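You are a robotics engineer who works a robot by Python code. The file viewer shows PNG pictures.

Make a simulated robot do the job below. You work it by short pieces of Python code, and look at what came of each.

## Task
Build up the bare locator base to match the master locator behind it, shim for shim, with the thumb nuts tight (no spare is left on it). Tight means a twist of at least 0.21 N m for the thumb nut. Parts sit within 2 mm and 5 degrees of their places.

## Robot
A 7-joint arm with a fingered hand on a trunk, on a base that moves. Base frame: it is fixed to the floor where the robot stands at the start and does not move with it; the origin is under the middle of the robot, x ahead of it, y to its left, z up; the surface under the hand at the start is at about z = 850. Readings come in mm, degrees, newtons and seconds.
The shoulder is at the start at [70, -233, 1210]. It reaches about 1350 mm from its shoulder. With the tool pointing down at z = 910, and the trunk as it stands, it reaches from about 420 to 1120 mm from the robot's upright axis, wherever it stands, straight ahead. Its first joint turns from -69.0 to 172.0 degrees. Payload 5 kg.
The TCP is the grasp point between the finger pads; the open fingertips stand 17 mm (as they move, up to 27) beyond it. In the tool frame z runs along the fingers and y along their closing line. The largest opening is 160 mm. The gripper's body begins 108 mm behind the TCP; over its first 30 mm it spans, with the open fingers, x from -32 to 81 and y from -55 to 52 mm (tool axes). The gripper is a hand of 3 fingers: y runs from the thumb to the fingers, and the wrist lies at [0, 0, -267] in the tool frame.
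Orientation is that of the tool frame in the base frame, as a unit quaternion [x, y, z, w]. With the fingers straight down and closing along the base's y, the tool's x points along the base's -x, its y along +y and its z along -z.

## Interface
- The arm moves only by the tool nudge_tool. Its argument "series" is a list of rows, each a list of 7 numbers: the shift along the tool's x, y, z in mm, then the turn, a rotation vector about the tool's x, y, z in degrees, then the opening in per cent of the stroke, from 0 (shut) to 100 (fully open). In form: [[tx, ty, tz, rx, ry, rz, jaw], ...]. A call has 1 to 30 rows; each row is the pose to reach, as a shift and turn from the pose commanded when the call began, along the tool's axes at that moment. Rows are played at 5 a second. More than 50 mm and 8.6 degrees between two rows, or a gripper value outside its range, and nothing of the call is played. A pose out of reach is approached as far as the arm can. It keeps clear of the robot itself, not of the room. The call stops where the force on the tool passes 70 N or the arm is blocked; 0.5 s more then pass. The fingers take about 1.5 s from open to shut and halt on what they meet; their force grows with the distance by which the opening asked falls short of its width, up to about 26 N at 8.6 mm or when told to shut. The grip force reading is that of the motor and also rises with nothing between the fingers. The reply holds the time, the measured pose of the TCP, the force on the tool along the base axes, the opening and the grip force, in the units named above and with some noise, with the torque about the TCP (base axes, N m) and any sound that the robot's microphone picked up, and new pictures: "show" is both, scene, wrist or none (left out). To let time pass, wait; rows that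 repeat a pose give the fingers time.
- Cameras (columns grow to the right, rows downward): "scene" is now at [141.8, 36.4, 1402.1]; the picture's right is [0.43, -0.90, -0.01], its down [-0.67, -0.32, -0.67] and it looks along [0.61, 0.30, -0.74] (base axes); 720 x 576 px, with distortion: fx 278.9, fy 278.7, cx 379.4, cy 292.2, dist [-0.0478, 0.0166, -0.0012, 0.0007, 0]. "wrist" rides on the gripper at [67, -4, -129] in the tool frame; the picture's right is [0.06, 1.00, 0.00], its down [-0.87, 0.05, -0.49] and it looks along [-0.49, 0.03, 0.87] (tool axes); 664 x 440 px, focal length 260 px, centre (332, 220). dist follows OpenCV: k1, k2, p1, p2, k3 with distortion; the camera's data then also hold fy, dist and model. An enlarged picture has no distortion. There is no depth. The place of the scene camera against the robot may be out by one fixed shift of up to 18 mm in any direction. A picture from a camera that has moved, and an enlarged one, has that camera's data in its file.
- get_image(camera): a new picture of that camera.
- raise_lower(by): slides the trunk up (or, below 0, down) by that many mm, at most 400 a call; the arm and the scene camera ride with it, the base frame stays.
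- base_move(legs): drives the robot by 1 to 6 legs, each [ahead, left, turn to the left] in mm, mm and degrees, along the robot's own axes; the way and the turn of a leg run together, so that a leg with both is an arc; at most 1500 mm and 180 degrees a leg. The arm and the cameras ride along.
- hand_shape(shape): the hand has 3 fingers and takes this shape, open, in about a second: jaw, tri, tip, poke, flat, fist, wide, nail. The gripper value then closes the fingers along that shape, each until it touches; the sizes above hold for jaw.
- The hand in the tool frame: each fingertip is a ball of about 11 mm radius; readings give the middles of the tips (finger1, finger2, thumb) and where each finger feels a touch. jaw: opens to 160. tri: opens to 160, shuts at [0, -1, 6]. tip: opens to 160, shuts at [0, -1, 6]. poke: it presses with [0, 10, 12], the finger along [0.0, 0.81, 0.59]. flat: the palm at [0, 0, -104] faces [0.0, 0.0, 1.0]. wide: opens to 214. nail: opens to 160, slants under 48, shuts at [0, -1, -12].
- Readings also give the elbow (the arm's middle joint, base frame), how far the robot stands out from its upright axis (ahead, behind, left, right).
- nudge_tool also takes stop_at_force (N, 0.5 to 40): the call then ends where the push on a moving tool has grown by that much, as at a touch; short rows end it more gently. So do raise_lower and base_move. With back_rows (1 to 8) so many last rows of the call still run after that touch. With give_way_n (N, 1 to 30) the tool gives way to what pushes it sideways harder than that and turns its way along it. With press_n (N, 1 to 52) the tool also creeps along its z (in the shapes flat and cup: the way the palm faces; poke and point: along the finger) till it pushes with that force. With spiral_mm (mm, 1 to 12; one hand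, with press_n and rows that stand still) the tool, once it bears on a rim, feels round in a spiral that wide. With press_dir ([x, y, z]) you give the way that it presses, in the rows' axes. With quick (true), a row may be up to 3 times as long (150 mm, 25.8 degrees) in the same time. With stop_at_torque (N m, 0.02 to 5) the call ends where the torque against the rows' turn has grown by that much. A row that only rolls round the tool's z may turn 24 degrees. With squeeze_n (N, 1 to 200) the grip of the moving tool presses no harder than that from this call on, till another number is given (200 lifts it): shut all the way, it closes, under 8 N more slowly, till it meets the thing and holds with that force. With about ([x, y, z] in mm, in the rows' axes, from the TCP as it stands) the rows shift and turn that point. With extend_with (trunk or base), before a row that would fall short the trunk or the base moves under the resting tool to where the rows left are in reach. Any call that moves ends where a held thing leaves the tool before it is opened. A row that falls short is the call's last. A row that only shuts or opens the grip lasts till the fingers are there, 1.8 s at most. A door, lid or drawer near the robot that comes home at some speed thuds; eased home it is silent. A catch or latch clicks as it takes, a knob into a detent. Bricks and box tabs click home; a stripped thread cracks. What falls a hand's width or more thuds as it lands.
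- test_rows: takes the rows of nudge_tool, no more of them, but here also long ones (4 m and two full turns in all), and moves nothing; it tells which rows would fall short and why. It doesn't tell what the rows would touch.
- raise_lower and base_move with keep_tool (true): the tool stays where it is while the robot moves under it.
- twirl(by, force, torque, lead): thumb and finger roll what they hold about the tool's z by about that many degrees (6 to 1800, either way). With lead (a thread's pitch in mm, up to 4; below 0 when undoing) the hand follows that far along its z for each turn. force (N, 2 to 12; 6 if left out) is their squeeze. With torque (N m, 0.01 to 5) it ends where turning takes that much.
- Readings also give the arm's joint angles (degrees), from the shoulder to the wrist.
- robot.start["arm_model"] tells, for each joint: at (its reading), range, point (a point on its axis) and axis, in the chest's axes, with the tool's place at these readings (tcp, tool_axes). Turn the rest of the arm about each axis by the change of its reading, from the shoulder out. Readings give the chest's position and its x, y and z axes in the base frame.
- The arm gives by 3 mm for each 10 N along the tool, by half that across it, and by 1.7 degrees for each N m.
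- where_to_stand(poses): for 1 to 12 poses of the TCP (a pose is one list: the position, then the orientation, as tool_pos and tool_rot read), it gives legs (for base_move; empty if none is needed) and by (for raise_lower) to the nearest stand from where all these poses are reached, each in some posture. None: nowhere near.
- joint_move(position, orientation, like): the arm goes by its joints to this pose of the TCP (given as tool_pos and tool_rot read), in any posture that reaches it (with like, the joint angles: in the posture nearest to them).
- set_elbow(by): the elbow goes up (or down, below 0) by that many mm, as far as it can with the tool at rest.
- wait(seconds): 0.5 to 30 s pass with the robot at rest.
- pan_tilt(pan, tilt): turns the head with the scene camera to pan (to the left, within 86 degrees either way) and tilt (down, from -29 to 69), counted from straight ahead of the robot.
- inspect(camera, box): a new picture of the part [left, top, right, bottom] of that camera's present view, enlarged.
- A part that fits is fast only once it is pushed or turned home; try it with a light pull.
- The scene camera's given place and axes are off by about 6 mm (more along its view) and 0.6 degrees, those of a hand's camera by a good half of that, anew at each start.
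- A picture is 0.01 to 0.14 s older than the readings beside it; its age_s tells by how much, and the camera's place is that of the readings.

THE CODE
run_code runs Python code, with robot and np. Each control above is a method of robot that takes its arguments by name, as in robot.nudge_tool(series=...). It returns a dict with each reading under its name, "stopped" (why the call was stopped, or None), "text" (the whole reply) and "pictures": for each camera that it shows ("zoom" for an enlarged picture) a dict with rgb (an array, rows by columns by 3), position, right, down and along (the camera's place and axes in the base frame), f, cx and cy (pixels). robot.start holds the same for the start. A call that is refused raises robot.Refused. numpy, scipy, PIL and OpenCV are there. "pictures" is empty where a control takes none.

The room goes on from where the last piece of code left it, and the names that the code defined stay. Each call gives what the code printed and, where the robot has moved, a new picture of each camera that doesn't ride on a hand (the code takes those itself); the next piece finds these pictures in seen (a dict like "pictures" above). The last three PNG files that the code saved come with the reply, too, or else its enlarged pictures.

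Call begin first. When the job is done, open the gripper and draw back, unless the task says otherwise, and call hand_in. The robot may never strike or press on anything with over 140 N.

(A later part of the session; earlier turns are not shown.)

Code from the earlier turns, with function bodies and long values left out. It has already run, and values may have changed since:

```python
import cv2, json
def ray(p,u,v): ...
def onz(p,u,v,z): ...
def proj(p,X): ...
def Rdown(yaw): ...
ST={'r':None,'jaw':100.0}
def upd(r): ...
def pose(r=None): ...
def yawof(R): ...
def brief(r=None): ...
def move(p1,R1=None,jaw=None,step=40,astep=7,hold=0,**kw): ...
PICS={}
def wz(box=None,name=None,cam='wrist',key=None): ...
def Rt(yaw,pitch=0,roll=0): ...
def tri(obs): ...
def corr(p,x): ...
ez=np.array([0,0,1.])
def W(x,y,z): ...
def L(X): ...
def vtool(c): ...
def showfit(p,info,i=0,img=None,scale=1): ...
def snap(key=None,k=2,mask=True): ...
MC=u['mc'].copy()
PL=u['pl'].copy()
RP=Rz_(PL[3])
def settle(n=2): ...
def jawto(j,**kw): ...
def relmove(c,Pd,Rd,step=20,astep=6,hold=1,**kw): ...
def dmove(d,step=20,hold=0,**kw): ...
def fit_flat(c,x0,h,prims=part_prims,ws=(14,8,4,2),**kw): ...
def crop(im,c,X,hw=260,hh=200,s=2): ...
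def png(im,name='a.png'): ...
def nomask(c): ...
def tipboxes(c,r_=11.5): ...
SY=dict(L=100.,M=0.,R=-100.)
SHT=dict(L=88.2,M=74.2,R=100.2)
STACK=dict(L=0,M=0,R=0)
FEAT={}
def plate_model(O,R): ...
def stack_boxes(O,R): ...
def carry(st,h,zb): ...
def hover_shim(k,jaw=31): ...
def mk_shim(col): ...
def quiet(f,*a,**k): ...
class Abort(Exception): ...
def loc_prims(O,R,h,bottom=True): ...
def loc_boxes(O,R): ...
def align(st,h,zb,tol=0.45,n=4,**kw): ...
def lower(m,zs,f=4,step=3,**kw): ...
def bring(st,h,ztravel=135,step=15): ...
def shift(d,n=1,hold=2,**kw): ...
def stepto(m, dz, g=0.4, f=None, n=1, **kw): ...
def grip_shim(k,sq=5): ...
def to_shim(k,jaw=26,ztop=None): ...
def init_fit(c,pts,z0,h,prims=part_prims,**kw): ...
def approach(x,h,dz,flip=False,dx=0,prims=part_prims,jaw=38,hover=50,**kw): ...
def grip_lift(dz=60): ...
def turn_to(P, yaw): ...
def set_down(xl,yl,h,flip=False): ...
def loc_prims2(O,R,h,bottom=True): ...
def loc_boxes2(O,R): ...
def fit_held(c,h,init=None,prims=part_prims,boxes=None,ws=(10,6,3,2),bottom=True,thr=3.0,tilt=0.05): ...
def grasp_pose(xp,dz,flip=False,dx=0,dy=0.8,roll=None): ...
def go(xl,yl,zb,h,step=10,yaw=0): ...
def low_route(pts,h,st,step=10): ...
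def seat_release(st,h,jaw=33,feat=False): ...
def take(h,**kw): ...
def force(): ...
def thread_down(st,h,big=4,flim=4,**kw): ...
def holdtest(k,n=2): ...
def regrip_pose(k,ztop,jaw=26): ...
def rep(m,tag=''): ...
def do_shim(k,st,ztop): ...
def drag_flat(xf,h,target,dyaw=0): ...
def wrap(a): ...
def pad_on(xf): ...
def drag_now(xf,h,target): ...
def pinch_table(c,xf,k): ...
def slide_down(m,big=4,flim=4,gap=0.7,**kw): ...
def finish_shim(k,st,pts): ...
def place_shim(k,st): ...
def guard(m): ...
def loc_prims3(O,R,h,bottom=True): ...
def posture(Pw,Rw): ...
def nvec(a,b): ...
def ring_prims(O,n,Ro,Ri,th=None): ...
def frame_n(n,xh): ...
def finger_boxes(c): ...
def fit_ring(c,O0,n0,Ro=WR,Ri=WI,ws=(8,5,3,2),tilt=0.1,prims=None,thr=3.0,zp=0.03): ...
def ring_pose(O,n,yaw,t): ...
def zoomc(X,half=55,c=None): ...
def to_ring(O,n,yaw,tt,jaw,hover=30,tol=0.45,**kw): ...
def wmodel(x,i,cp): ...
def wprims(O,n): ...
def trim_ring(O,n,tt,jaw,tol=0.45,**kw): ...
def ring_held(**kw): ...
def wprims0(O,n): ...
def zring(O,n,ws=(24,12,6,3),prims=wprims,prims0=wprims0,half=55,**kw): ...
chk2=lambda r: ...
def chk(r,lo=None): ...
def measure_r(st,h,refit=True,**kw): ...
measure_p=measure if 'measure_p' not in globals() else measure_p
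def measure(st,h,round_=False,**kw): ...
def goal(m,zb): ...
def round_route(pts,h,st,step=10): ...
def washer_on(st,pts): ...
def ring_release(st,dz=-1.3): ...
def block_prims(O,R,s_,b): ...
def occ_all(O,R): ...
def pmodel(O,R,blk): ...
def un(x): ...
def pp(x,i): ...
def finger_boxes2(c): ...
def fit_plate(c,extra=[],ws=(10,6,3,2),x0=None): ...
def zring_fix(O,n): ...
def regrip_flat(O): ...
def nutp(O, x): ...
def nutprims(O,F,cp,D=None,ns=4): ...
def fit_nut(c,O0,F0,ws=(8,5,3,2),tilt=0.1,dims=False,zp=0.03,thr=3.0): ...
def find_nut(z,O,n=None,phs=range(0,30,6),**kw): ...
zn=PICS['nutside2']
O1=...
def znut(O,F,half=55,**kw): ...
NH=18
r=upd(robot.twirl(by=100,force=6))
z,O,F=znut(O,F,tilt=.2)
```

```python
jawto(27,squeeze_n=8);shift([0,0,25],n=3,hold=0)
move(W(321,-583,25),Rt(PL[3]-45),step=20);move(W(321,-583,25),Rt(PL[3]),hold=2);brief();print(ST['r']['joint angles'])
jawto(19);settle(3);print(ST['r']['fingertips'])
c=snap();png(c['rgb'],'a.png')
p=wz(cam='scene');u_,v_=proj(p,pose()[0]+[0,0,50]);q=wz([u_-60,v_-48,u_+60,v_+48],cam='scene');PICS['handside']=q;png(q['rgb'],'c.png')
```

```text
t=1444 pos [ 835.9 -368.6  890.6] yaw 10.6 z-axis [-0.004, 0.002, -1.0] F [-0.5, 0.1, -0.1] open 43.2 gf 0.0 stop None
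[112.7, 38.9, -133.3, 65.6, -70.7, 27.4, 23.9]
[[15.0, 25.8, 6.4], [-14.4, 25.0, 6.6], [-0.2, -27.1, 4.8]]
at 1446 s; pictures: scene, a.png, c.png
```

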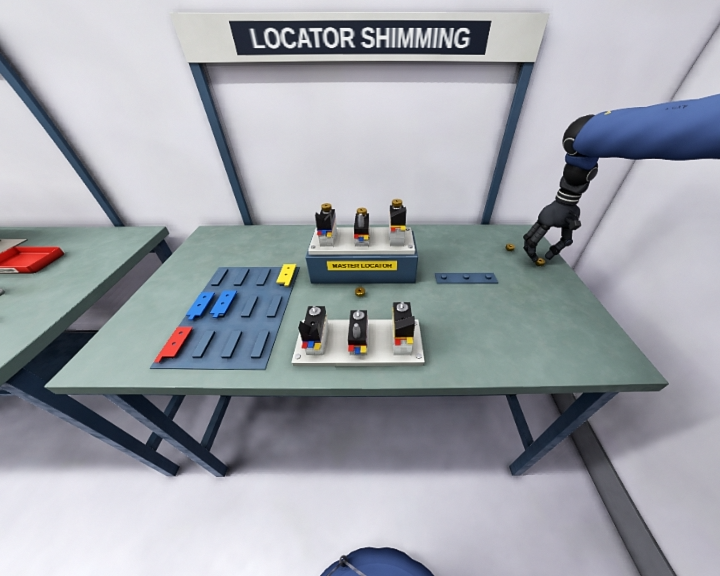

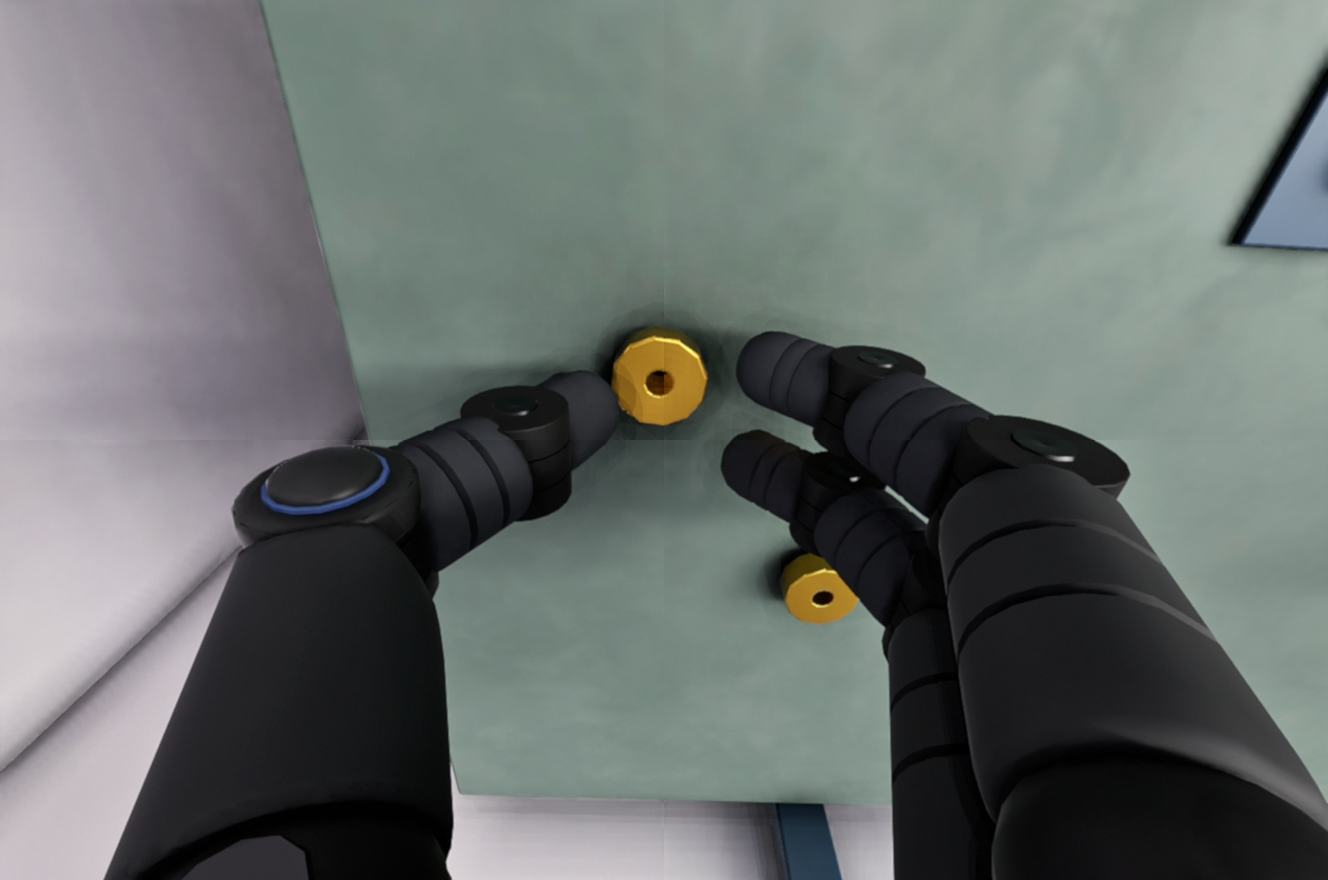

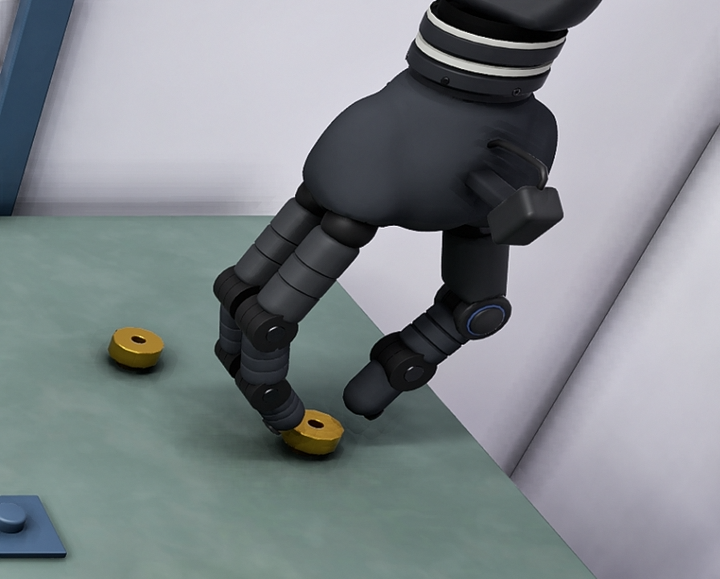

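```python
P,R=vtool(c);q=PICS['handside']
# shift the scene camera so that the nut agrees in both views
On=onz(c,660,382,W(0,0,2.2)[2]);o_,d_=ray(q,316,424);sh=(On-o_)-d_*((On-o_)@d_);q2=dict(q);q2['position']=q['position']+sh;print('shift',sh)
for nm,a,b in (('f1 dist',(878,359),(271,392)),('f1 mid',(1043,443),(277,335)),('th dist',(516,405),(413,374)),('th mid',(326,478),(485,321))):
    X,e=tri([(c,*a),(q2,*b)]);print(nm,R.T@(X-P),round(e,1))
```

```text
shift [10.36 11.48  7.43]
f1 dist [ 26.59  45.07 -15.18] 1.2
f1 mid [ 28.06  57.35 -53.42] 0.4
th dist [ 13.28 -37.37 -18.69] 0.2
th mid [ 15.15 -60.26 -53.62] 0.3
at 1446 s; pictures: none, as the robot has not moved
```

```python
print(FEAT)
def handpts():
    ch=[([15,26,6],11),([15,45,-15],14),([15,57,-53],17),([15,45,-105],14)];th=[([0,-27,5],11),([0,-37.5,-19],14.5),([0,-60,-54],18),([0,-42,-105],15)]
    S=[]
    for c_,sx in ((ch,1),(ch,-1),(th,1)):
        for (a,ra),(b,rb) in zip(c_[:-1],c_[1:]):
            for t in np.linspace(0,1,8): S.append(np.r_[(np.array(a)*(1-t)+np.array(b)*t)*[sx,1,1],ra*(1-t)+rb*t])
    for t in ([21,26,16],[-21,26,16],[9,26,16],[-9,26,16],[6,-27,16],[-6,-27,16]): S.append(np.r_[t,3])
    return np.array(S)
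HP=handpts()
def clear(st,yaw,ztop,nuts=''):
    Rr=Rdown(yaw);C=np.array([25,SY[st],ztop])+(HP[:,:3]-[0,3,0])@Rr.T;best=(99,'')
    for s_ in 'LMR':
        H=STACK[s_]+.5;bx=[('feat'+s_,[-43,-10,H],[-23,10,H+37]) if s_=='M' else ('feat'+s_,[-46,-21,H],[-21,21,H+33])]
        if s_!=st: bx+=[('blk'+s_,[-46,-21,0],[46,21,H]),('stud'+s_,[10,-15,H],[40,15,H+23])]
        for nm,lo,hi in bx:
            d=np.linalg.norm(np.maximum(np.maximum(np.array(lo)+[0,SY[s_],0]-C,C-np.array(hi)-[0,SY[s_],0]),0),axis=1)-HP[:,3]
            if d.min()<best[0]: best=(round(d.min(),1),nm)
    return best
for st in 'MRL':
    print(st,[(y,)+clear(st,y,STACK[st]+22.3) for y in (-70,-60,-55,-50,-40,-30,0,20,25,30,35,40,50)])
```

```text
{'M': 1, 'L': 1, 'R': 1}
M [(-70, np.float64(-3.2), 'featM'), (-60, np.float64(2.4), 'featM'), (-55, np.float64(5.7), 'featM'), (-50, np.float64(9.2), 'featM'), (-40, np.float64(16.1), 'featM'), (-30, np.float64(15.0), 'featR'), (0, np.float64(15.8), 'studR'), (20, np.float64(14.9), 'featM'), (25, np.float64(12.0), 'featM'), (30, np.float64(8.8), 'featM'), (35, np.float64(5.4), 'featM'), (40, np.float64(1.7), 'featM'), (50, np.float64(-5.7), 'featM')]
R [(-70, np.float64(-3.7), 'featR'), (-60, np.float64(-1.1), 'featR'), (-55, np.float64(0.7), 'featR'), (-50, np.float64(3.1), 'featR'), (-40, np.float64(9.2), 'featR'), (-30, np.float64(15.7), 'featR'), (0, np.float64(19.9), 'featR'), (20, np.float64(7.8), 'featR'), (25, np.float64(4.3), 'featR'), (30, np.float64(0.9), 'featR'), (35, np.float64(-2.6), 'featR'), (40, np.float64(-5.4), 'featR'), (50, np.float64(-8.3), 'featR')]
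L [(-70, np.float64(-3.7), 'featL'), (-60, np.float64(-1.1), 'featL'), (-55, np.float64(0.7), 'featL'), (-50, np.float64(3.1), 'featL'), (-40, np.float64(9.2), 'featL'), (-30, np.float64(15.7), 'featL'), (0, np.float64(19.9), 'featL'), (20, np.float64(7.8), 'featL'), (25, np.float64(4.3), 'featL'), (30, np.float64(0.9), 'featL'), (35, np.float64(-2.6), 'featL'), (40, np.float64(-5.4), 'featL'), (50, np.float64(-8.3), 'featL')]
at 1446 s; pictures: none, as the robot has not moved
```

```python
def nut_center(z,O,r=13.5):
    # rough start: centre of the dark bore
    im=cv2.GaussianBlur(z['rgb'],(9,9),0).astype(float);return O
def znut2(O,F,half=55,**kw):
    z=zoomc(O,half);best=None;P,R=vtool(z)
    for dx,dy in ((0,0),(1.5,0),(-1.5,0),(0,1.5),(0,-1.5),(3,0),(-3,0),(0,3),(0,-3)):
        r_=quiet(fit_nut,z,O+R@[dx,dy,0],F,ws=(20,12,6,3),**{**kw,'tilt':3});s=(abs(r_[2]['e'][0])<1.5).sum()
        if best is None or s>best[0]: best=(s,r_)
        if s>55: break
    O,F,info=find_nut(z,best[1][0],F[:,2],**kw);ST['im']=showfit(z,info,scale=1.3);ST['info']=info;return z,O,F
def set_held(z,O,F):
    P,R=vtool(z);ST['held']=(R.T@(O-P),R.T@frame_n(F[:,2],-R[:,0]));ST['nutF']=R.T@F
def nut_held(tilt=.2,**kw):
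    P,R=vtool(corr(wz(),MC));O=P+R@ST['held'][0];F=R@ST['nutF'];z=zoomc(O,55)
    O2,F2,info=fit_nut(z,O,F,ws=(8,4,2,2),tilt=tilt,**kw)
    if (abs(info['e'][0])<.6).sum()<48: O2,F2,info=find_nut(z,O2,F[:,2],tilt=tilt,**kw)
    ST['im']=showfit(z,info,scale=1.3);ST['info']=info;set_held(z,O2,F2);return z,O2,F2
def grab_nut(O,yaw=0,sq=10):
    ST['jaw']=26;settle(3);z,O,F=znut2(O,frame_n(ez,RP[:,0]),tilt=2)
    relmove(z,*ring_pose(O,ez,yaw,[0,3,8]),step=8,hold=3,stop_at_force=2.5);z,O,F=znut2(O,frame_n(ez,F[:,0]),tilt=2)
    relmove(z,*ring_pose(O,ez,yaw,[0,3,0.8]),step=2,hold=3,stop_at_force=2.5);z,O,F=znut2(O,frame_n(ez,F[:,0]),tilt=2)
    for it in range(3):
        P,R=vtool(z);t=R.T@(O-P);e=t-[0,3,.3]
        if ST['r']['stopped'] or abs(e).max()<.7: break
        upd(robot.nudge_tool(series=[list(map(float,np.r_[e*.7,0,0,0,26]))]*3,stop_at_force=2.5));z,O,F=znut2(O,F,tilt=2)
    ST['jaw']=0;r=upd(robot.nudge_tool(series=[[0,0,0,0,0,0,0]]*7,squeeze_n=sq));brief();print(r['fingertips'],r.get('touch'))
    z,O,F=znut2(O,F,tilt=.2);set_held(z,O,F)
    shift([0,0,12],n=3,hold=2);brief();print(ST['r'].get('touch'));z,O,F=nut_held();png(ST['im'],'a.png')
ST['lo']=14
grab_nut(On)
```

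```text
nut [ 322.03 -585.29    2.18] tilt [0.29 0.  ] ph 8.2 | in tool [ 2.72 -4.11 22.01] [0.  0.2] med [0.15] n [97] inl 81 
nut [ 320.83 -585.75    2.17] tilt [0.22 0.08] ph 8.3 | in tool [0.51 3.93 7.33] [-0.39 -0.17] med [0.23] n [101] inl 82 
nut [ 321.85 -585.57    4.08] tilt [0.12 0.02] ph 8.3 | in tool [-0.1   2.59  1.06] [-0.27  0.32] med [0.23] n [99] inl 82 
nut [ 321.93 -585.57    4.06] tilt [0.12 0.03] ph 8.3 | in tool [-0.09  2.71  1.09] [-0.27  0.33] med [0.22] n [98] inl 80 
nut [ 321.35 -584.89    1.6 ] tilt [0.24 0.01] ph 8.2 | in tool [0.05 2.73 0.4 ] [-0.27  0.32] med [0.22] n [98] inl 81 
t=1455 pos [ 834.3 -376.3  868.4] yaw 10.6 z-axis [-0.001, 0.006, -1.0] F [0.3, 0.5, 1.0] open 19.1 gf 10.0 stop None
[[14.7, 16.5, 6.7], [-15.6, 18.4, 5.9], [0.7, -22.3, 4.2]] [[8.7, 11.0, 6.0], [-8.9, 12.0, 5.6], [-0.3, -13.9, 4.1]]
nut [ 321.21 -586.06    1.74] tilt [-0.64  1.19] ph 37.5 | in tool [ 0.3   1.62 -0.12] [0.6  1.51] med [0.11] n [72] inl 62 
t=1456 pos [ 834.9 -376.9  881.2] yaw 10.6 z-axis [-0.001, 0.006, -1.0] F [0.5, 0.8, -0.5] open 19.1 gf 9.3 stop None
[[8.6, 10.5, 6.5], [-9.5, 12.3, 5.8], [-0.1, -13.1, 3.6]]
nut [ 320.27 -585.68   14.87] tilt [-0.65  1.35] ph 37.3 | in tool [ 0.28  1.62 -0.07] [0.63 1.69] med [0.18] n [76] inl 64
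at 1456 s; pictures: scene, a.png
```

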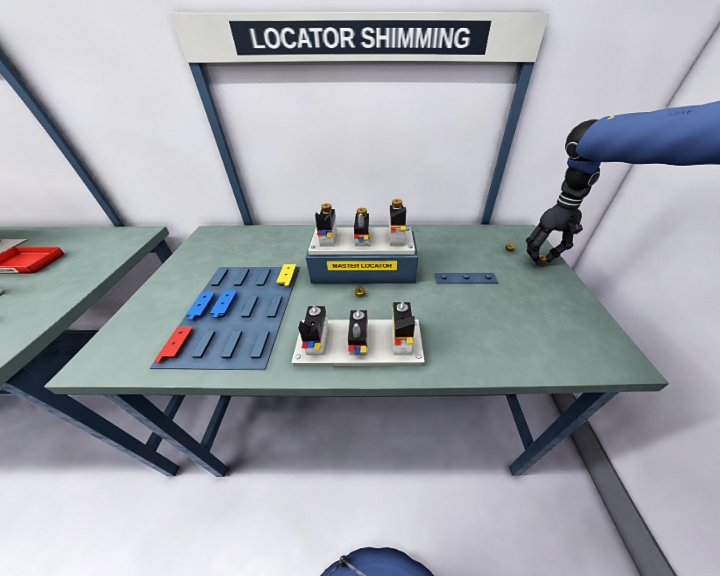

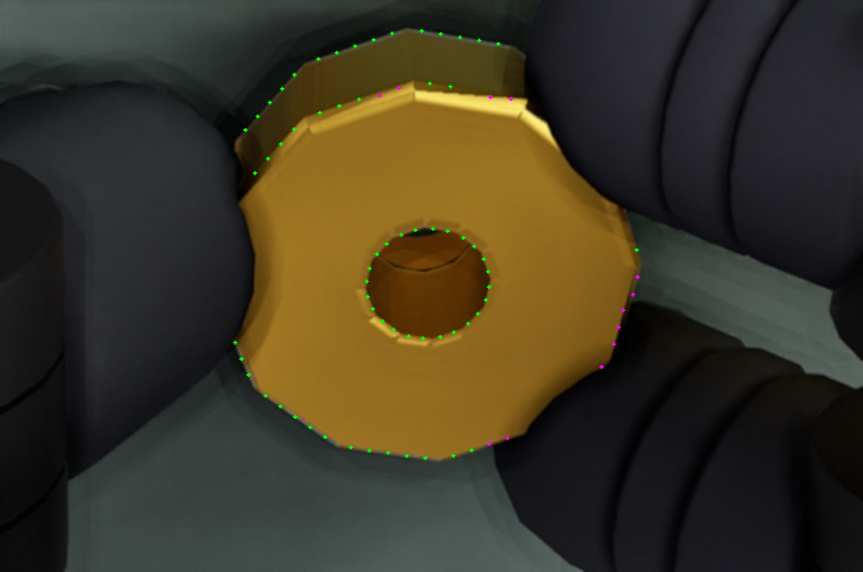

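```python
def measure_n(st,h,**kw):
    c=snap();z,O,F=nut_held(**kw)
    P,R=vtool(c);O,Rr=P+R@ST['held'][0],R@ST['held'][1];n=Rr[:,2]
    Op,Rp,i2=fit_plate(c,[(O,Rr,[-18,-18,-h-1],[18,18,1])],ws=(8,5,3,2))
    o=Rp.T@(O-Op)-[0,SY[st],0];nl=Rp.T@n;sb=o-nl*h;rv=np.degrees([-nl[1],nl[0],0]);rv[2]=wrap(yawof(R)-PL[3]-ST.get('yaw',0))
    ST['imp']=showfit(c,i2);Fl=Rp.T@R@ST['nutF']
    return dict(c=c,O=O,Rr=Rr,Op=Op,Rp=Rp,sb=sb,db=sb-[33,0,0],rv=rv,z=sb[2],h=h,st=st,err=np.linalg.norm(sb[:2]-[25,0]),round=True,n2=i2['n'][0],med2=i2['med'][0],ph=np.degrees(np.arctan2(Fl[1,0],Fl[0,0]))%30,top=o)
def measure(st,h,round_=False,nut=False,**kw):
    return measure_n(st,h,**kw) if nut else measure_r(st,h,**kw) if round_ else measure_p(st,h,**kw)
def rep(m,tag=''):
    ST.setdefault('log',[]).append('%s z %.2f stud %s rot %s F %s T %s held %s %s'%(tag,m['z'],m['sb'][:2]-[25,0],m['rv'],ST['r']['wrist_force'],ST['r']['wrist_torque'],ST['held'][0],'ph %.1f n %d/%.2f'%(m['ph'],m['n2'],m['med2']) if 'ph' in m else ''))
def nut_over(st,pts,yaw):
    ST['F0']=np.array([0,0,-.2]);ST['log']=[];ST['yaw']=yaw;h=NH;ST['held0']=ST['held'];top=SHT[st]
    try:
        for p_ in pts: go(*p_[:3],h,10,yaw=p_[3] if len(p_)>3 else 0)
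        go(110,SY[st],top+10,h,10);go(25,SY[st],top+10,h,10,yaw=yaw);settle(2)
        m=quiet(measure,st,h,nut=True);rep(m,'start');guard(m)
        m=stepto(m,top+4.5-m['z'],g=1.0,n=2,nut=True)
        for i in range(7):
            if m['err']<0.5 and i>0 and m['z']<top+3.2 and np.abs(m['rv'][:2]).max()<.6: break
            m=stepto(m,np.clip(top+2.2-m['z'],-1.2,0.5),g=0.5,nut=True)
        png(ST['im'],'a.png');png(ST['imp'],'b.png')
    finally: print('\n'.join(ST['log']))
    return m
m=nut_over('M',[(190,-480,0,0),(135,-230,5,0),(125,-100,9),(122,0,9)],25)
```

```text
STOP: stopped in row 5: the held thing left the tool; the commanded pose is now the measured one

Traceback (most recent call last):
  File "code138", line 26, in <module>
    m=nut_over('M',[(190,-480,0,0),(135,-230,5,0),(125,-100,9),(122,0,9)],25)
  File "code138", line 16, in nut_over
    for p_ in pts: go(*p_[:3],h,10,yaw=p_[3] if len(p_)>3 else 0)
                   ~~^^^^^^^^^^^^^^^^^^^^^^^^^^^^^^^^^^^^^^^^^^^^
  File "code65", line 3, in go
    Rd=Rz_(PL[3]+yaw)@ST['held'][1].T;return chk(move(W(xl,yl,zb+h)-Rd@ST['held'][0],Rd,step=step,astep=3))
                                             ~~~^^^^^^^^^^^^^^^^^^^^^^^^^^^^^^^^^^^^^^^^^^^^^^^^^^^^^^^^^^^
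  File "code102", line 10, in chk
    if r['stopped'] and 'left the tool' in r['stopped']: raise Abort(r['stopped'])
                                                         ^^^^^^^^^^^^^^^^^^^^^^^^^
Abort: stopped in row 5: the held thing left the tool; the commanded pose is now the measured one
at 1458 s; pictures: scene
```

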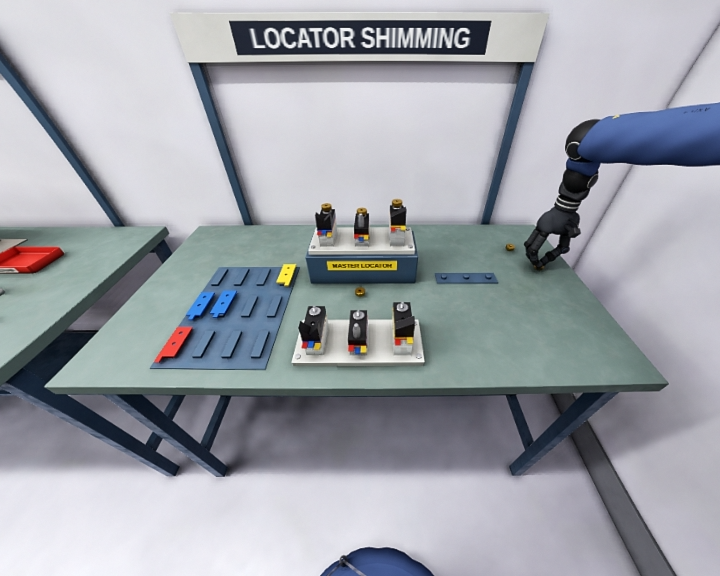

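```python
print(ST['r']['text']);print(L(pose()[0]))
c=snap();png(c['rgb'],'a.png')
```

```text
clock: 1457.8
tool_pos: [805.5, -359.8, 883.7]
tool_rot: [-0.091, 0.996, 0.003, 0.0]
wrist_force: [0.3, 0.1, 1.6]
wrist_torque: [-0.01, -0.02, 0.02]
opening: 10.4
gripper_force: 9.9
shape: tip
fingertips: [[15.2, 8.6, 3.9], [-14.6, 8.8, 4.6], [0.5, -12.5, 1.6]]
touch: [-, -, [-6.7, -13.0, 15.3]]
joint angles: [113.4, 42.4, -131.0, 72.6, -70.9, 23.6, 27.4]
elbow: [402.9, -502.7, 1355.3]
joints allow a turn about the tool's z of: [150.0, -200.0]
trunk travel left (down, up): [-595.0, 345.0]
robot x, y, heading: [-165.9, -2.1, 9.7]
stands out: [955.0, 280.0, 280.0, 695.0]
chest position: [-161.0, -7.1, 1204.1]
chest axes: [[0.9855, 0.1695, -0.0052], [-0.1695, 0.9855, 0.0048], [0.0059, -0.0038, 1.0]]
head pan, tilt: [0.1, 41.9]
stopped in row 5: the held thing left the tool; the commanded pose is now the measured one
[ 293.2  -567.05   16.96]
at 1458 s; pictures: a.png
```

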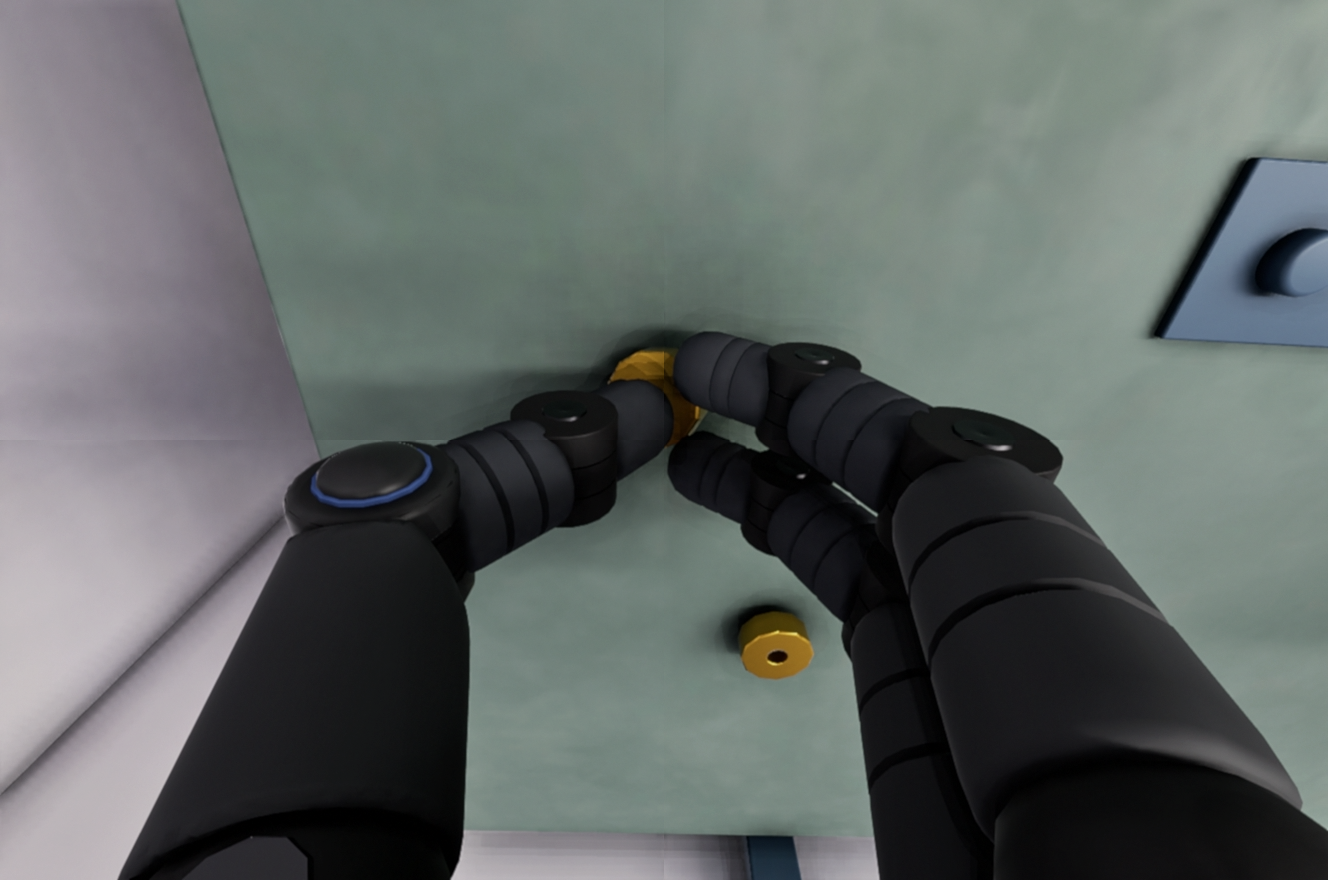

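```python
ST['jaw']=0;dmove([0,0,12],step=4,hold=1);jawto(26);settle(2)
c=snap();png(c['rgb'],'a.png');z=zoomc(W(293,-570,2),55);png(z['rgb'],'b.png')
```

```text
STOP: stopped in row 3: the held thing left the tool; the commanded pose is now the measured one
at 1461 s; pictures: scene, a.png, b.png
```

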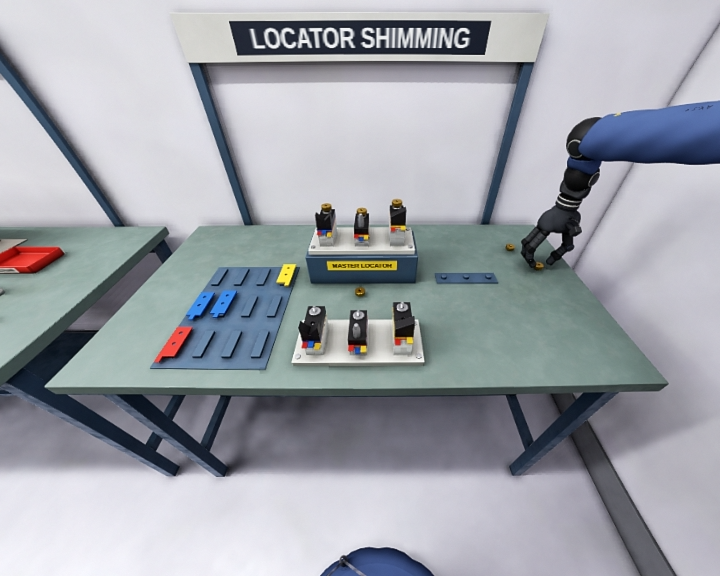

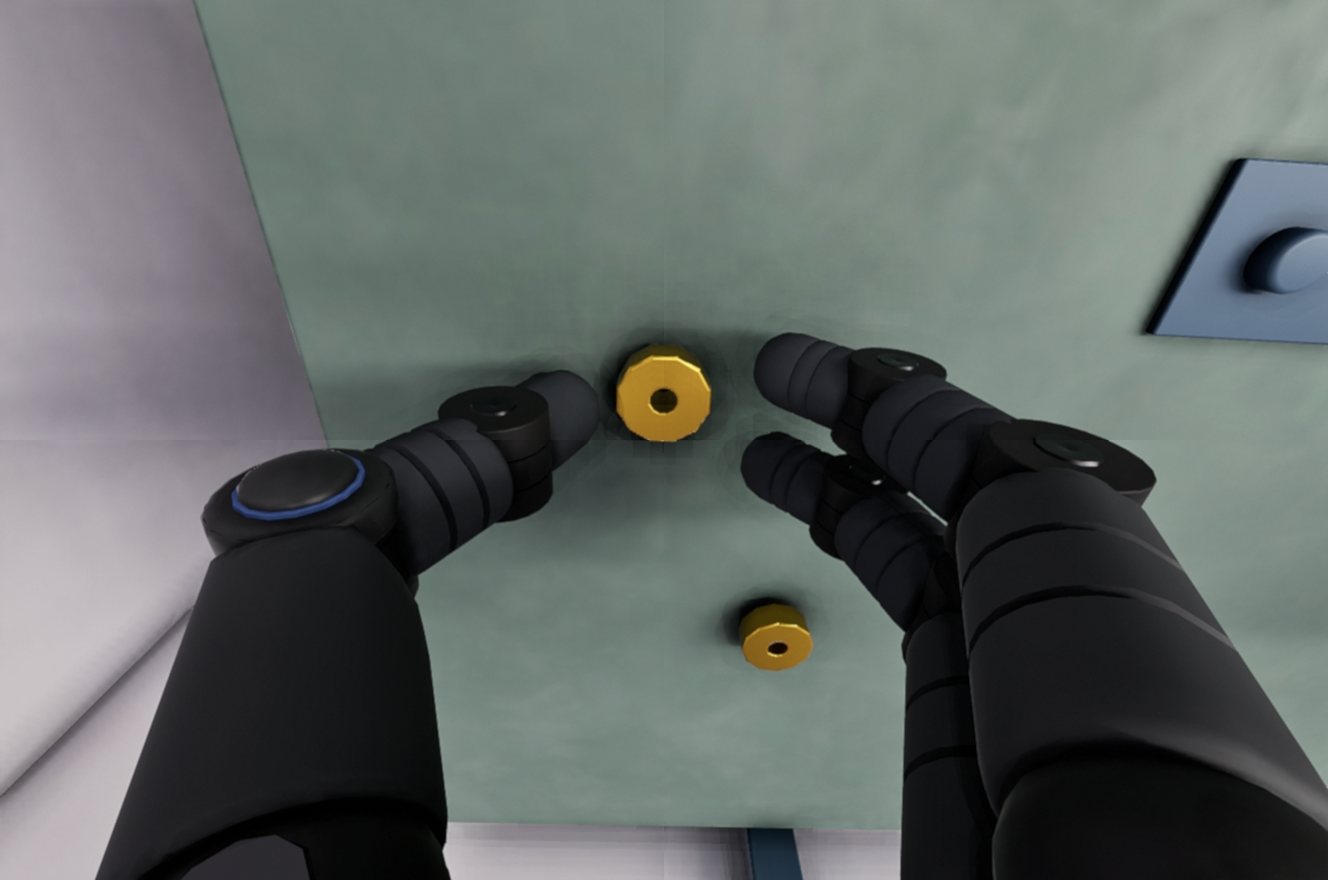

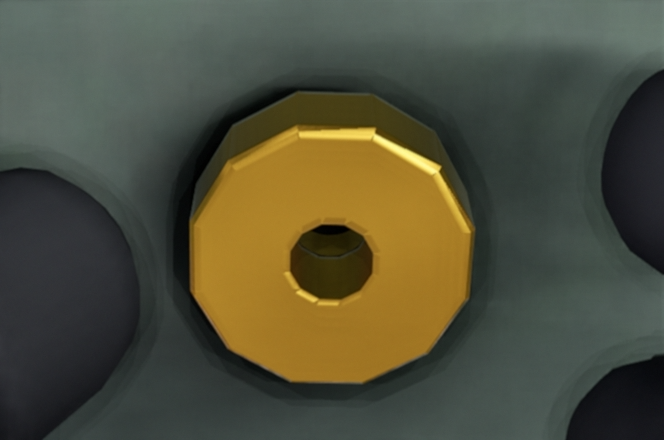

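```python
On=onz(z,332,262,W(0,0,2.2)[2]);grab_nut(On,sq=10)
for k in range(5):
    shift([-12,9,-1 if k<3 else 0],n=2,hold=0);z,O,F=nut_held();print(ST['r']['opening'],ST['r']['gripper_force'],ST['r'].get('touch'))
```

```text
nut [ 298.34 -569.5     1.17] tilt [ 0.39 -0.08] ph 16.1 | in tool [-2.11 -2.44 19.51] [-0.33  0.42] med [0.19] n [105] inl 86 
nut [ 298.26 -569.48    2.07] tilt [0.4  0.01] ph 16.1 | in tool [-0.28  3.09  7.9 ] [-0.19  0.07] med [0.2] n [105] inl 89 
nut [ 298.39 -569.33    2.66] tilt [0.26 0.06] ph 16.0 | in tool [0.41 2.86 0.72] [-0.54  0.15] med [0.23] n [107] inl 92 
t=1466 pos [ 809.4 -364.5  870.5] yaw 10.6 z-axis [0.006, 0.003, -1.0] F [0.2, -0.3, 0.7] open 19.0 gf 6.9 stop None
[[14.0, 20.5, 6.3], [-15.4, 20.7, 6.0], [-0.4, -20.7, 5.0]] [[7.8, 13.7, 5.3], [-10.4, 14.0, 5.4], [1.2, -11.4, 4.4]]
nut [ 299.13 -568.28    2.7 ] tilt [0.36 1.54] ph 12.4 | in tool [-0.31  3.88  0.6 ] [-0.65  1.65] med [0.16] n [73] inl 63 
t=1468 pos [ 809.7 -365.9  880.8] yaw 10.4 z-axis [0.008, 0.003, -1.0] F [0.2, -0.4, -0.2] open 19.0 gf 7.0 stop None
[[8.9, 13.9, 6.1], [-9.9, 14.2, 5.6], [1.5, -10.6, 5.0]]
nut [ 299.22 -567.91   14.63] tilt [0.6 1.9] ph 12.3 | in tool [-0.33  3.89  0.72] [-1.02  1.98] med [0.2] n [75] inl 65 
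nut [ 285.99 -559.23   13.72] tilt [-0.28  1.58] ph 12.3 | in tool [-0.25  3.81  0.62] [-0.14  1.65] med [0.15] n [74] inl 63 
19.0 10.1 [[8.9, 15.0, 6.3], [-9.6, 14.9, 6.4], [1.0, -10.9, 5.0]]
nut [ 274.49 -551.96   13.48] tilt [-0.65  1.24] ph 12.2 | in tool [-0.21  3.71  0.57] [0.24 1.37] med [0.17] n [73] inl 63 
18.7 10.1 [[9.7, 13.5, 6.6], [-10.5, 14.6, 6.1], [1.6, -11.2, 5.8]]
nut [ 262.33 -541.51   11.21] tilt [-0.64  1.14] ph 12.2 | in tool [-0.21  3.71  0.56] [0.21 1.29] med [0.15] n [73] inl 62 
18.7 9.9 [[8.6, 13.1, 6.1], [-9.9, 14.2, 6.0], [1.0, -11.4, 4.9]]
nut [ 250.62 -533.91   11.41] tilt [-0.55  1.17] ph 12.2 | in tool [-0.21  3.72  0.57] [0.19 1.22] med [0.13] n [72] inl 58 
18.7 9.9 [[9.7, 13.9, 6.3], [-9.4, 14.4, 6.2], [0.9, -10.9, 4.6]]
nut [ 240.24 -523.36   12.  ] tilt [-0.57  1.25] ph 12.1 | in tool [-0.22  3.72  0.59] [0.2  1.29] med [0.15] n [71] inl 60 
18.7 10.3 [[9.3, 13.4, 6.0], [-10.2, 13.6, 6.0], [0.5, -10.7, 4.7]]
at 1472 s; pictures: scene, a.png
```

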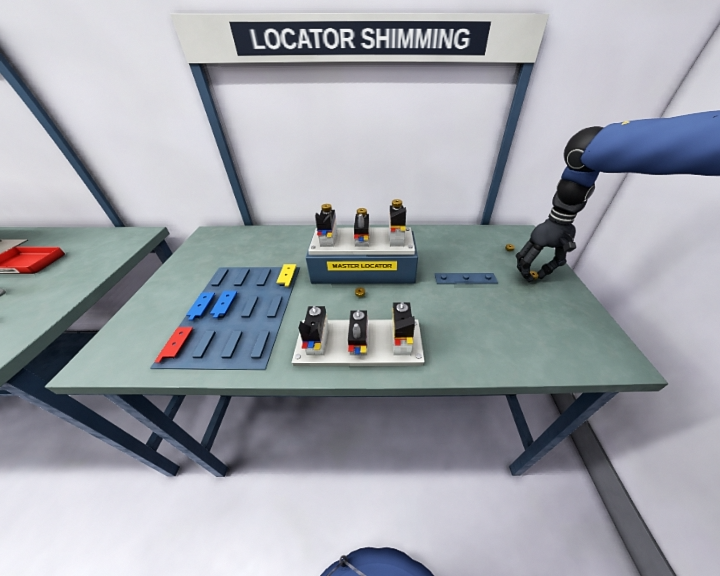

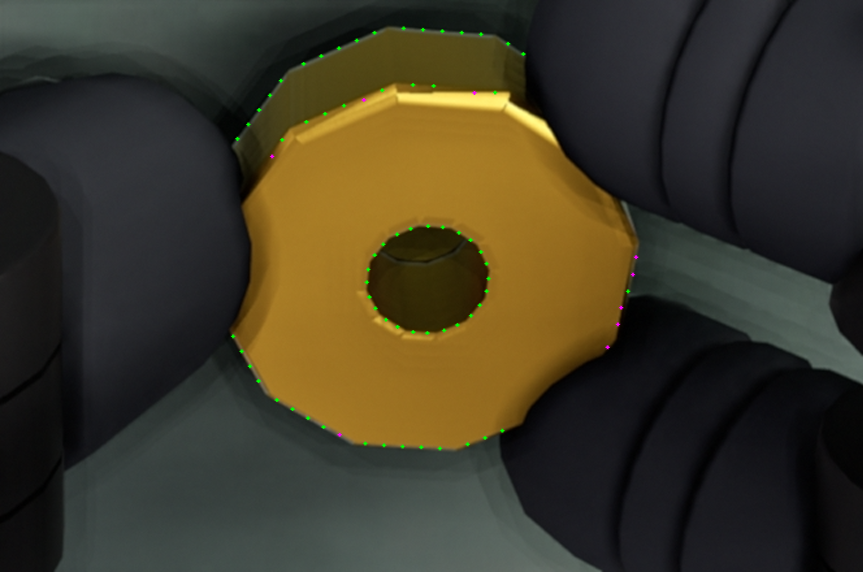

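```python
m=nut_over('M',[(185,-480,-6,0),(135,-230,-6,0),(122,-100,-4),(120,0,-4)],25)
```

```text
start z 83.87 stud [3.8  1.75] rot [ 0.35 -0.34 -0.16] F [0.5, 0.0, -0.3] T [-0.01, 0.02, 0.02] held [-0.05  3.81  0.26] ph 6.9 n 142/0.12
step -5.16985 z 78.58 stud [0.52 0.1 ] rot [-0.08  0.22  0.38] F [-0.2, -0.6, 0.5] T [0.01, -0.03, -0.02] held [-0.03  3.81  0.22] ph 7.4 n 141/0.12
step -1.2 z 78.72 stud [0.42 0.23] rot [-0.08  0.22  0.38] F [-0.6, 0.1, -0.9] T [0.02, -0.01, 0.0] held [-0.03  3.81  0.22] ph 7.4 n 141/0.16
step -1.2 z 77.37 stud [-0.37  0.27] rot [-0.07 -0.19 -0.2 ] F [-0.1, 0.4, -0.3] T [0.0, -0.03, -0.01] held [-0.04  3.81  0.23] ph 6.9 n 141/0.12
at 1492 s; pictures: scene, a.png, b.png
```

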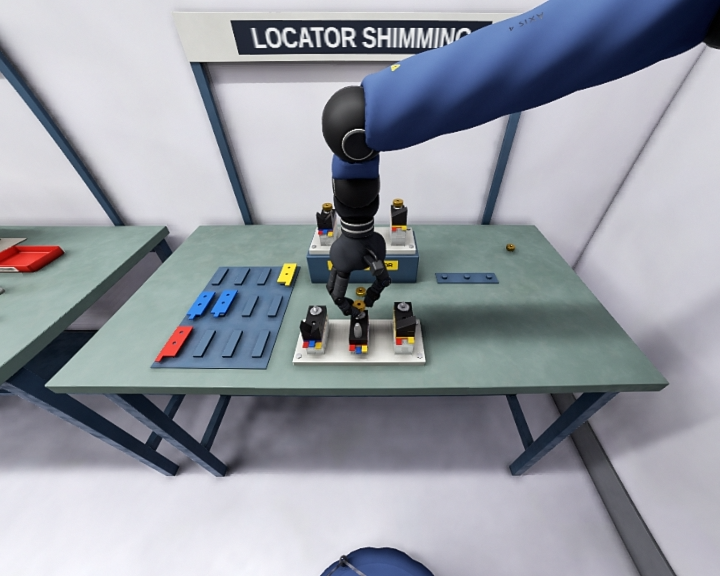

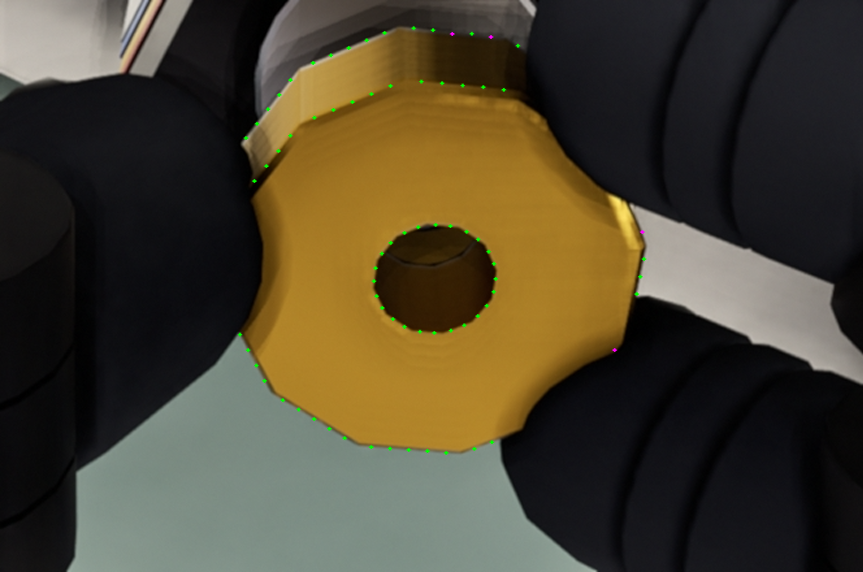

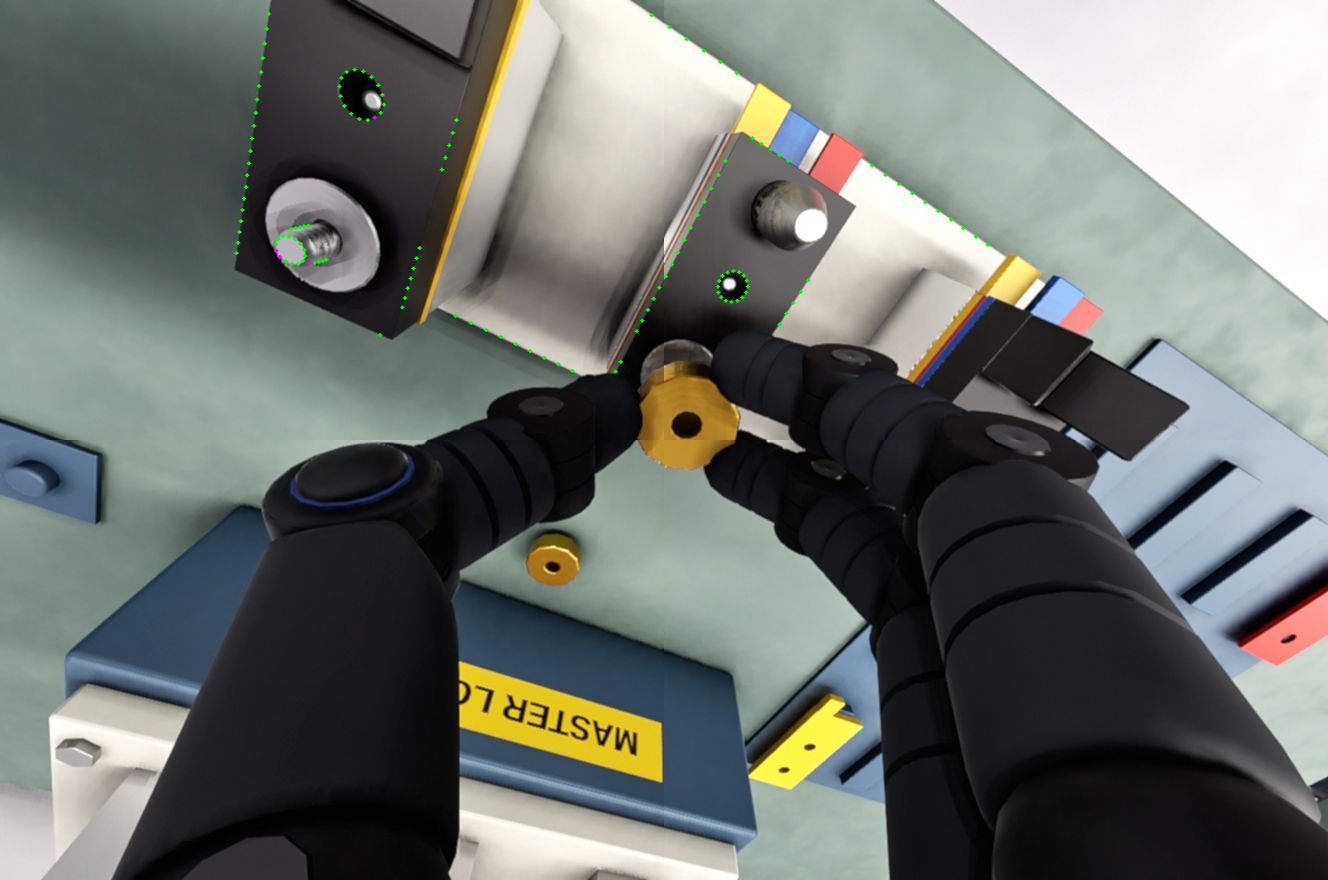

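```python
def mforce(n=3):
    r=settle(n);return RP.T@np.array(r.get('mean force',r['wrist_force']))
def nut_down(m,fz=1.5):
    ST['log']=[];F0=mforce(5);ST['Fm0']=F0
    try:
        for i in range(16):
            m=stepto(m,-1.0,g=0.4,nut=True);f=mforce()-F0;ST['log'][-1]+=' mean %s'%f
            if f[2]>fz or np.linalg.norm(f)>4 or m['z']<STACK[m['st']]+5.5: break
    finally: print('\n'.join(ST['log']))
    png(ST['im'],'a.png');return m
m=nut_down(m)
```

```text
step -1 z 77.02 stud [-0.16  0.23] rot [-0.06 -0.22 -0.21] F [-0.2, 0.1, -1.5] T [0.01, 0.0, 0.02] held [-0.04  3.81  0.25] ph 6.9 n 140/0.12 mean [ 0.36 -0.21  0.1 ]
step -1 z 75.04 stud [-0.02  0.2 ] rot [-0.01 -0.21 -0.14] F [0.4, 0.2, -0.5] T [0.02, 0.04, -0.02] held [-0.03  3.81  0.23] ph 6.9 n 140/0.11 mean [ 0.34 -0.38 -0.04]
step -1 z 73.66 stud [-0.35  0.27] rot [-0.01  0.33 -0.11] F [-0.5, 0.9, -0.6] T [-0.05, -0.04, 0.01] held [-0.03  3.81  0.22] ph 6.9 n 139/0.12 mean [ 0.19 -0.26  0.04]
step -1 z 73.06 stud [0.58 0.31] rot [ 0.07 -0.08 -0.17] F [0.5, 0.2, -0.6] T [0.01, -0.01, 0.0] held [-0.03  3.81  0.21] ph 6.9 n 141/0.13 mean [-0.07 -0.22 -0.12]
step -1 z 72.75 stud [0.64 0.3 ] rot [ 0.09 -0.1  -0.18] F [-0.4, 0.6, -1.1] T [0.03, 0.0, 0.0] held [-0.03  3.81  0.22] ph 6.9 n 139/0.12 mean [ 0.55 -0.67  0.2 ]
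step -1 z 71.55 stud [-0.27  0.55] rot [ 0.03 -0.3   0.33] F [0.2, -1.3, -1.1] T [0.0, 0.02, -0.04] held [-0.03  3.79  0.22] ph 7.4 n 140/0.13 mean [ 0.18 -0.19 -0.02]
step -1 z 69.97 stud [ 0.48 -0.42] rot [ 0.39  0.26 -0.07] F [-0.9, 0.6, -0.2] T [0.03, 0.02, -0.01] held [-0.03  3.88  0.19] ph 7.0 n 134/0.14 mean [-0.26  0.33  0.09]
step -1 z 68.55 stud [-0.37  0.48] rot [ 0.13 -0.07 -0.03] F [0.1, -0.2, -0.5] T [0.0, -0.01, -0.01] held [-0.03  3.83  0.24] ph 6.9 n 139/0.15 mean [ 0.22 -0.32  0.03]
step -1 z 68.67 stud [-0.36  0.51] rot [ 0.1  -0.07 -0.03] F [-0.1, 0.0, -0.4] T [0.02, 0.01, -0.04] held [-0.03  3.83  0.24] ph 6.9 n 138/0.14 mean [ 0.46 -0.44 -0.01]
step -1 z 66.79 stud [0.49 0.09] rot [0.   0.11 0.21] F [-0.2, 0.6, -0.4] T [0.0, 0.0, -0.01] held [-0.03  3.83  0.22] ph 7.1 n 136/0.13 mean [ 0.21 -0.01 -0.35]
step -1 z 66.81 stud [0.57 0.12] rot [-0.04  0.03  0.22] F [0.5, -0.1, -0.5] T [-0.02, 0.04, 0.04] held [-0.04  3.84  0.27] ph 7.1 n 134/0.14 mean [ 0.36 -0.56  0.27]
step -1 z 64.64 stud [0.17 0.13] rot [ 0.08 -0.14  0.21] F [0.2, 0.2, -1.4] T [-0.03, 0.0, 0.0] held [-0.08  3.73  0.29] ph 7.0 n 135/0.13 mean [ 2.05 -0.49 -1.93]
step -1 z 64.63 stud [0.15 0.14] rot [ 0.1  -0.15  0.21] F [0.8, -0.4, -0.5] T [0.01, 0.0, 0.0] held [-0.08  3.74  0.28] ph 7.0 n 137/0.12 mean [ 1.64 -0.21  0.5 ]
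step -1 z 64.55 stud [0.2  0.12] rot [-0.03 -0.25  0.21] F [1.0, -0.3, 2.3] T [0.0, -0.01, 0.01] held [-0.13  3.68 -0.01] ph 7.0 n 136/0.13 mean [ 1.29 -0.46  2.66]
at 1510 s; pictures: scene, a.png
```

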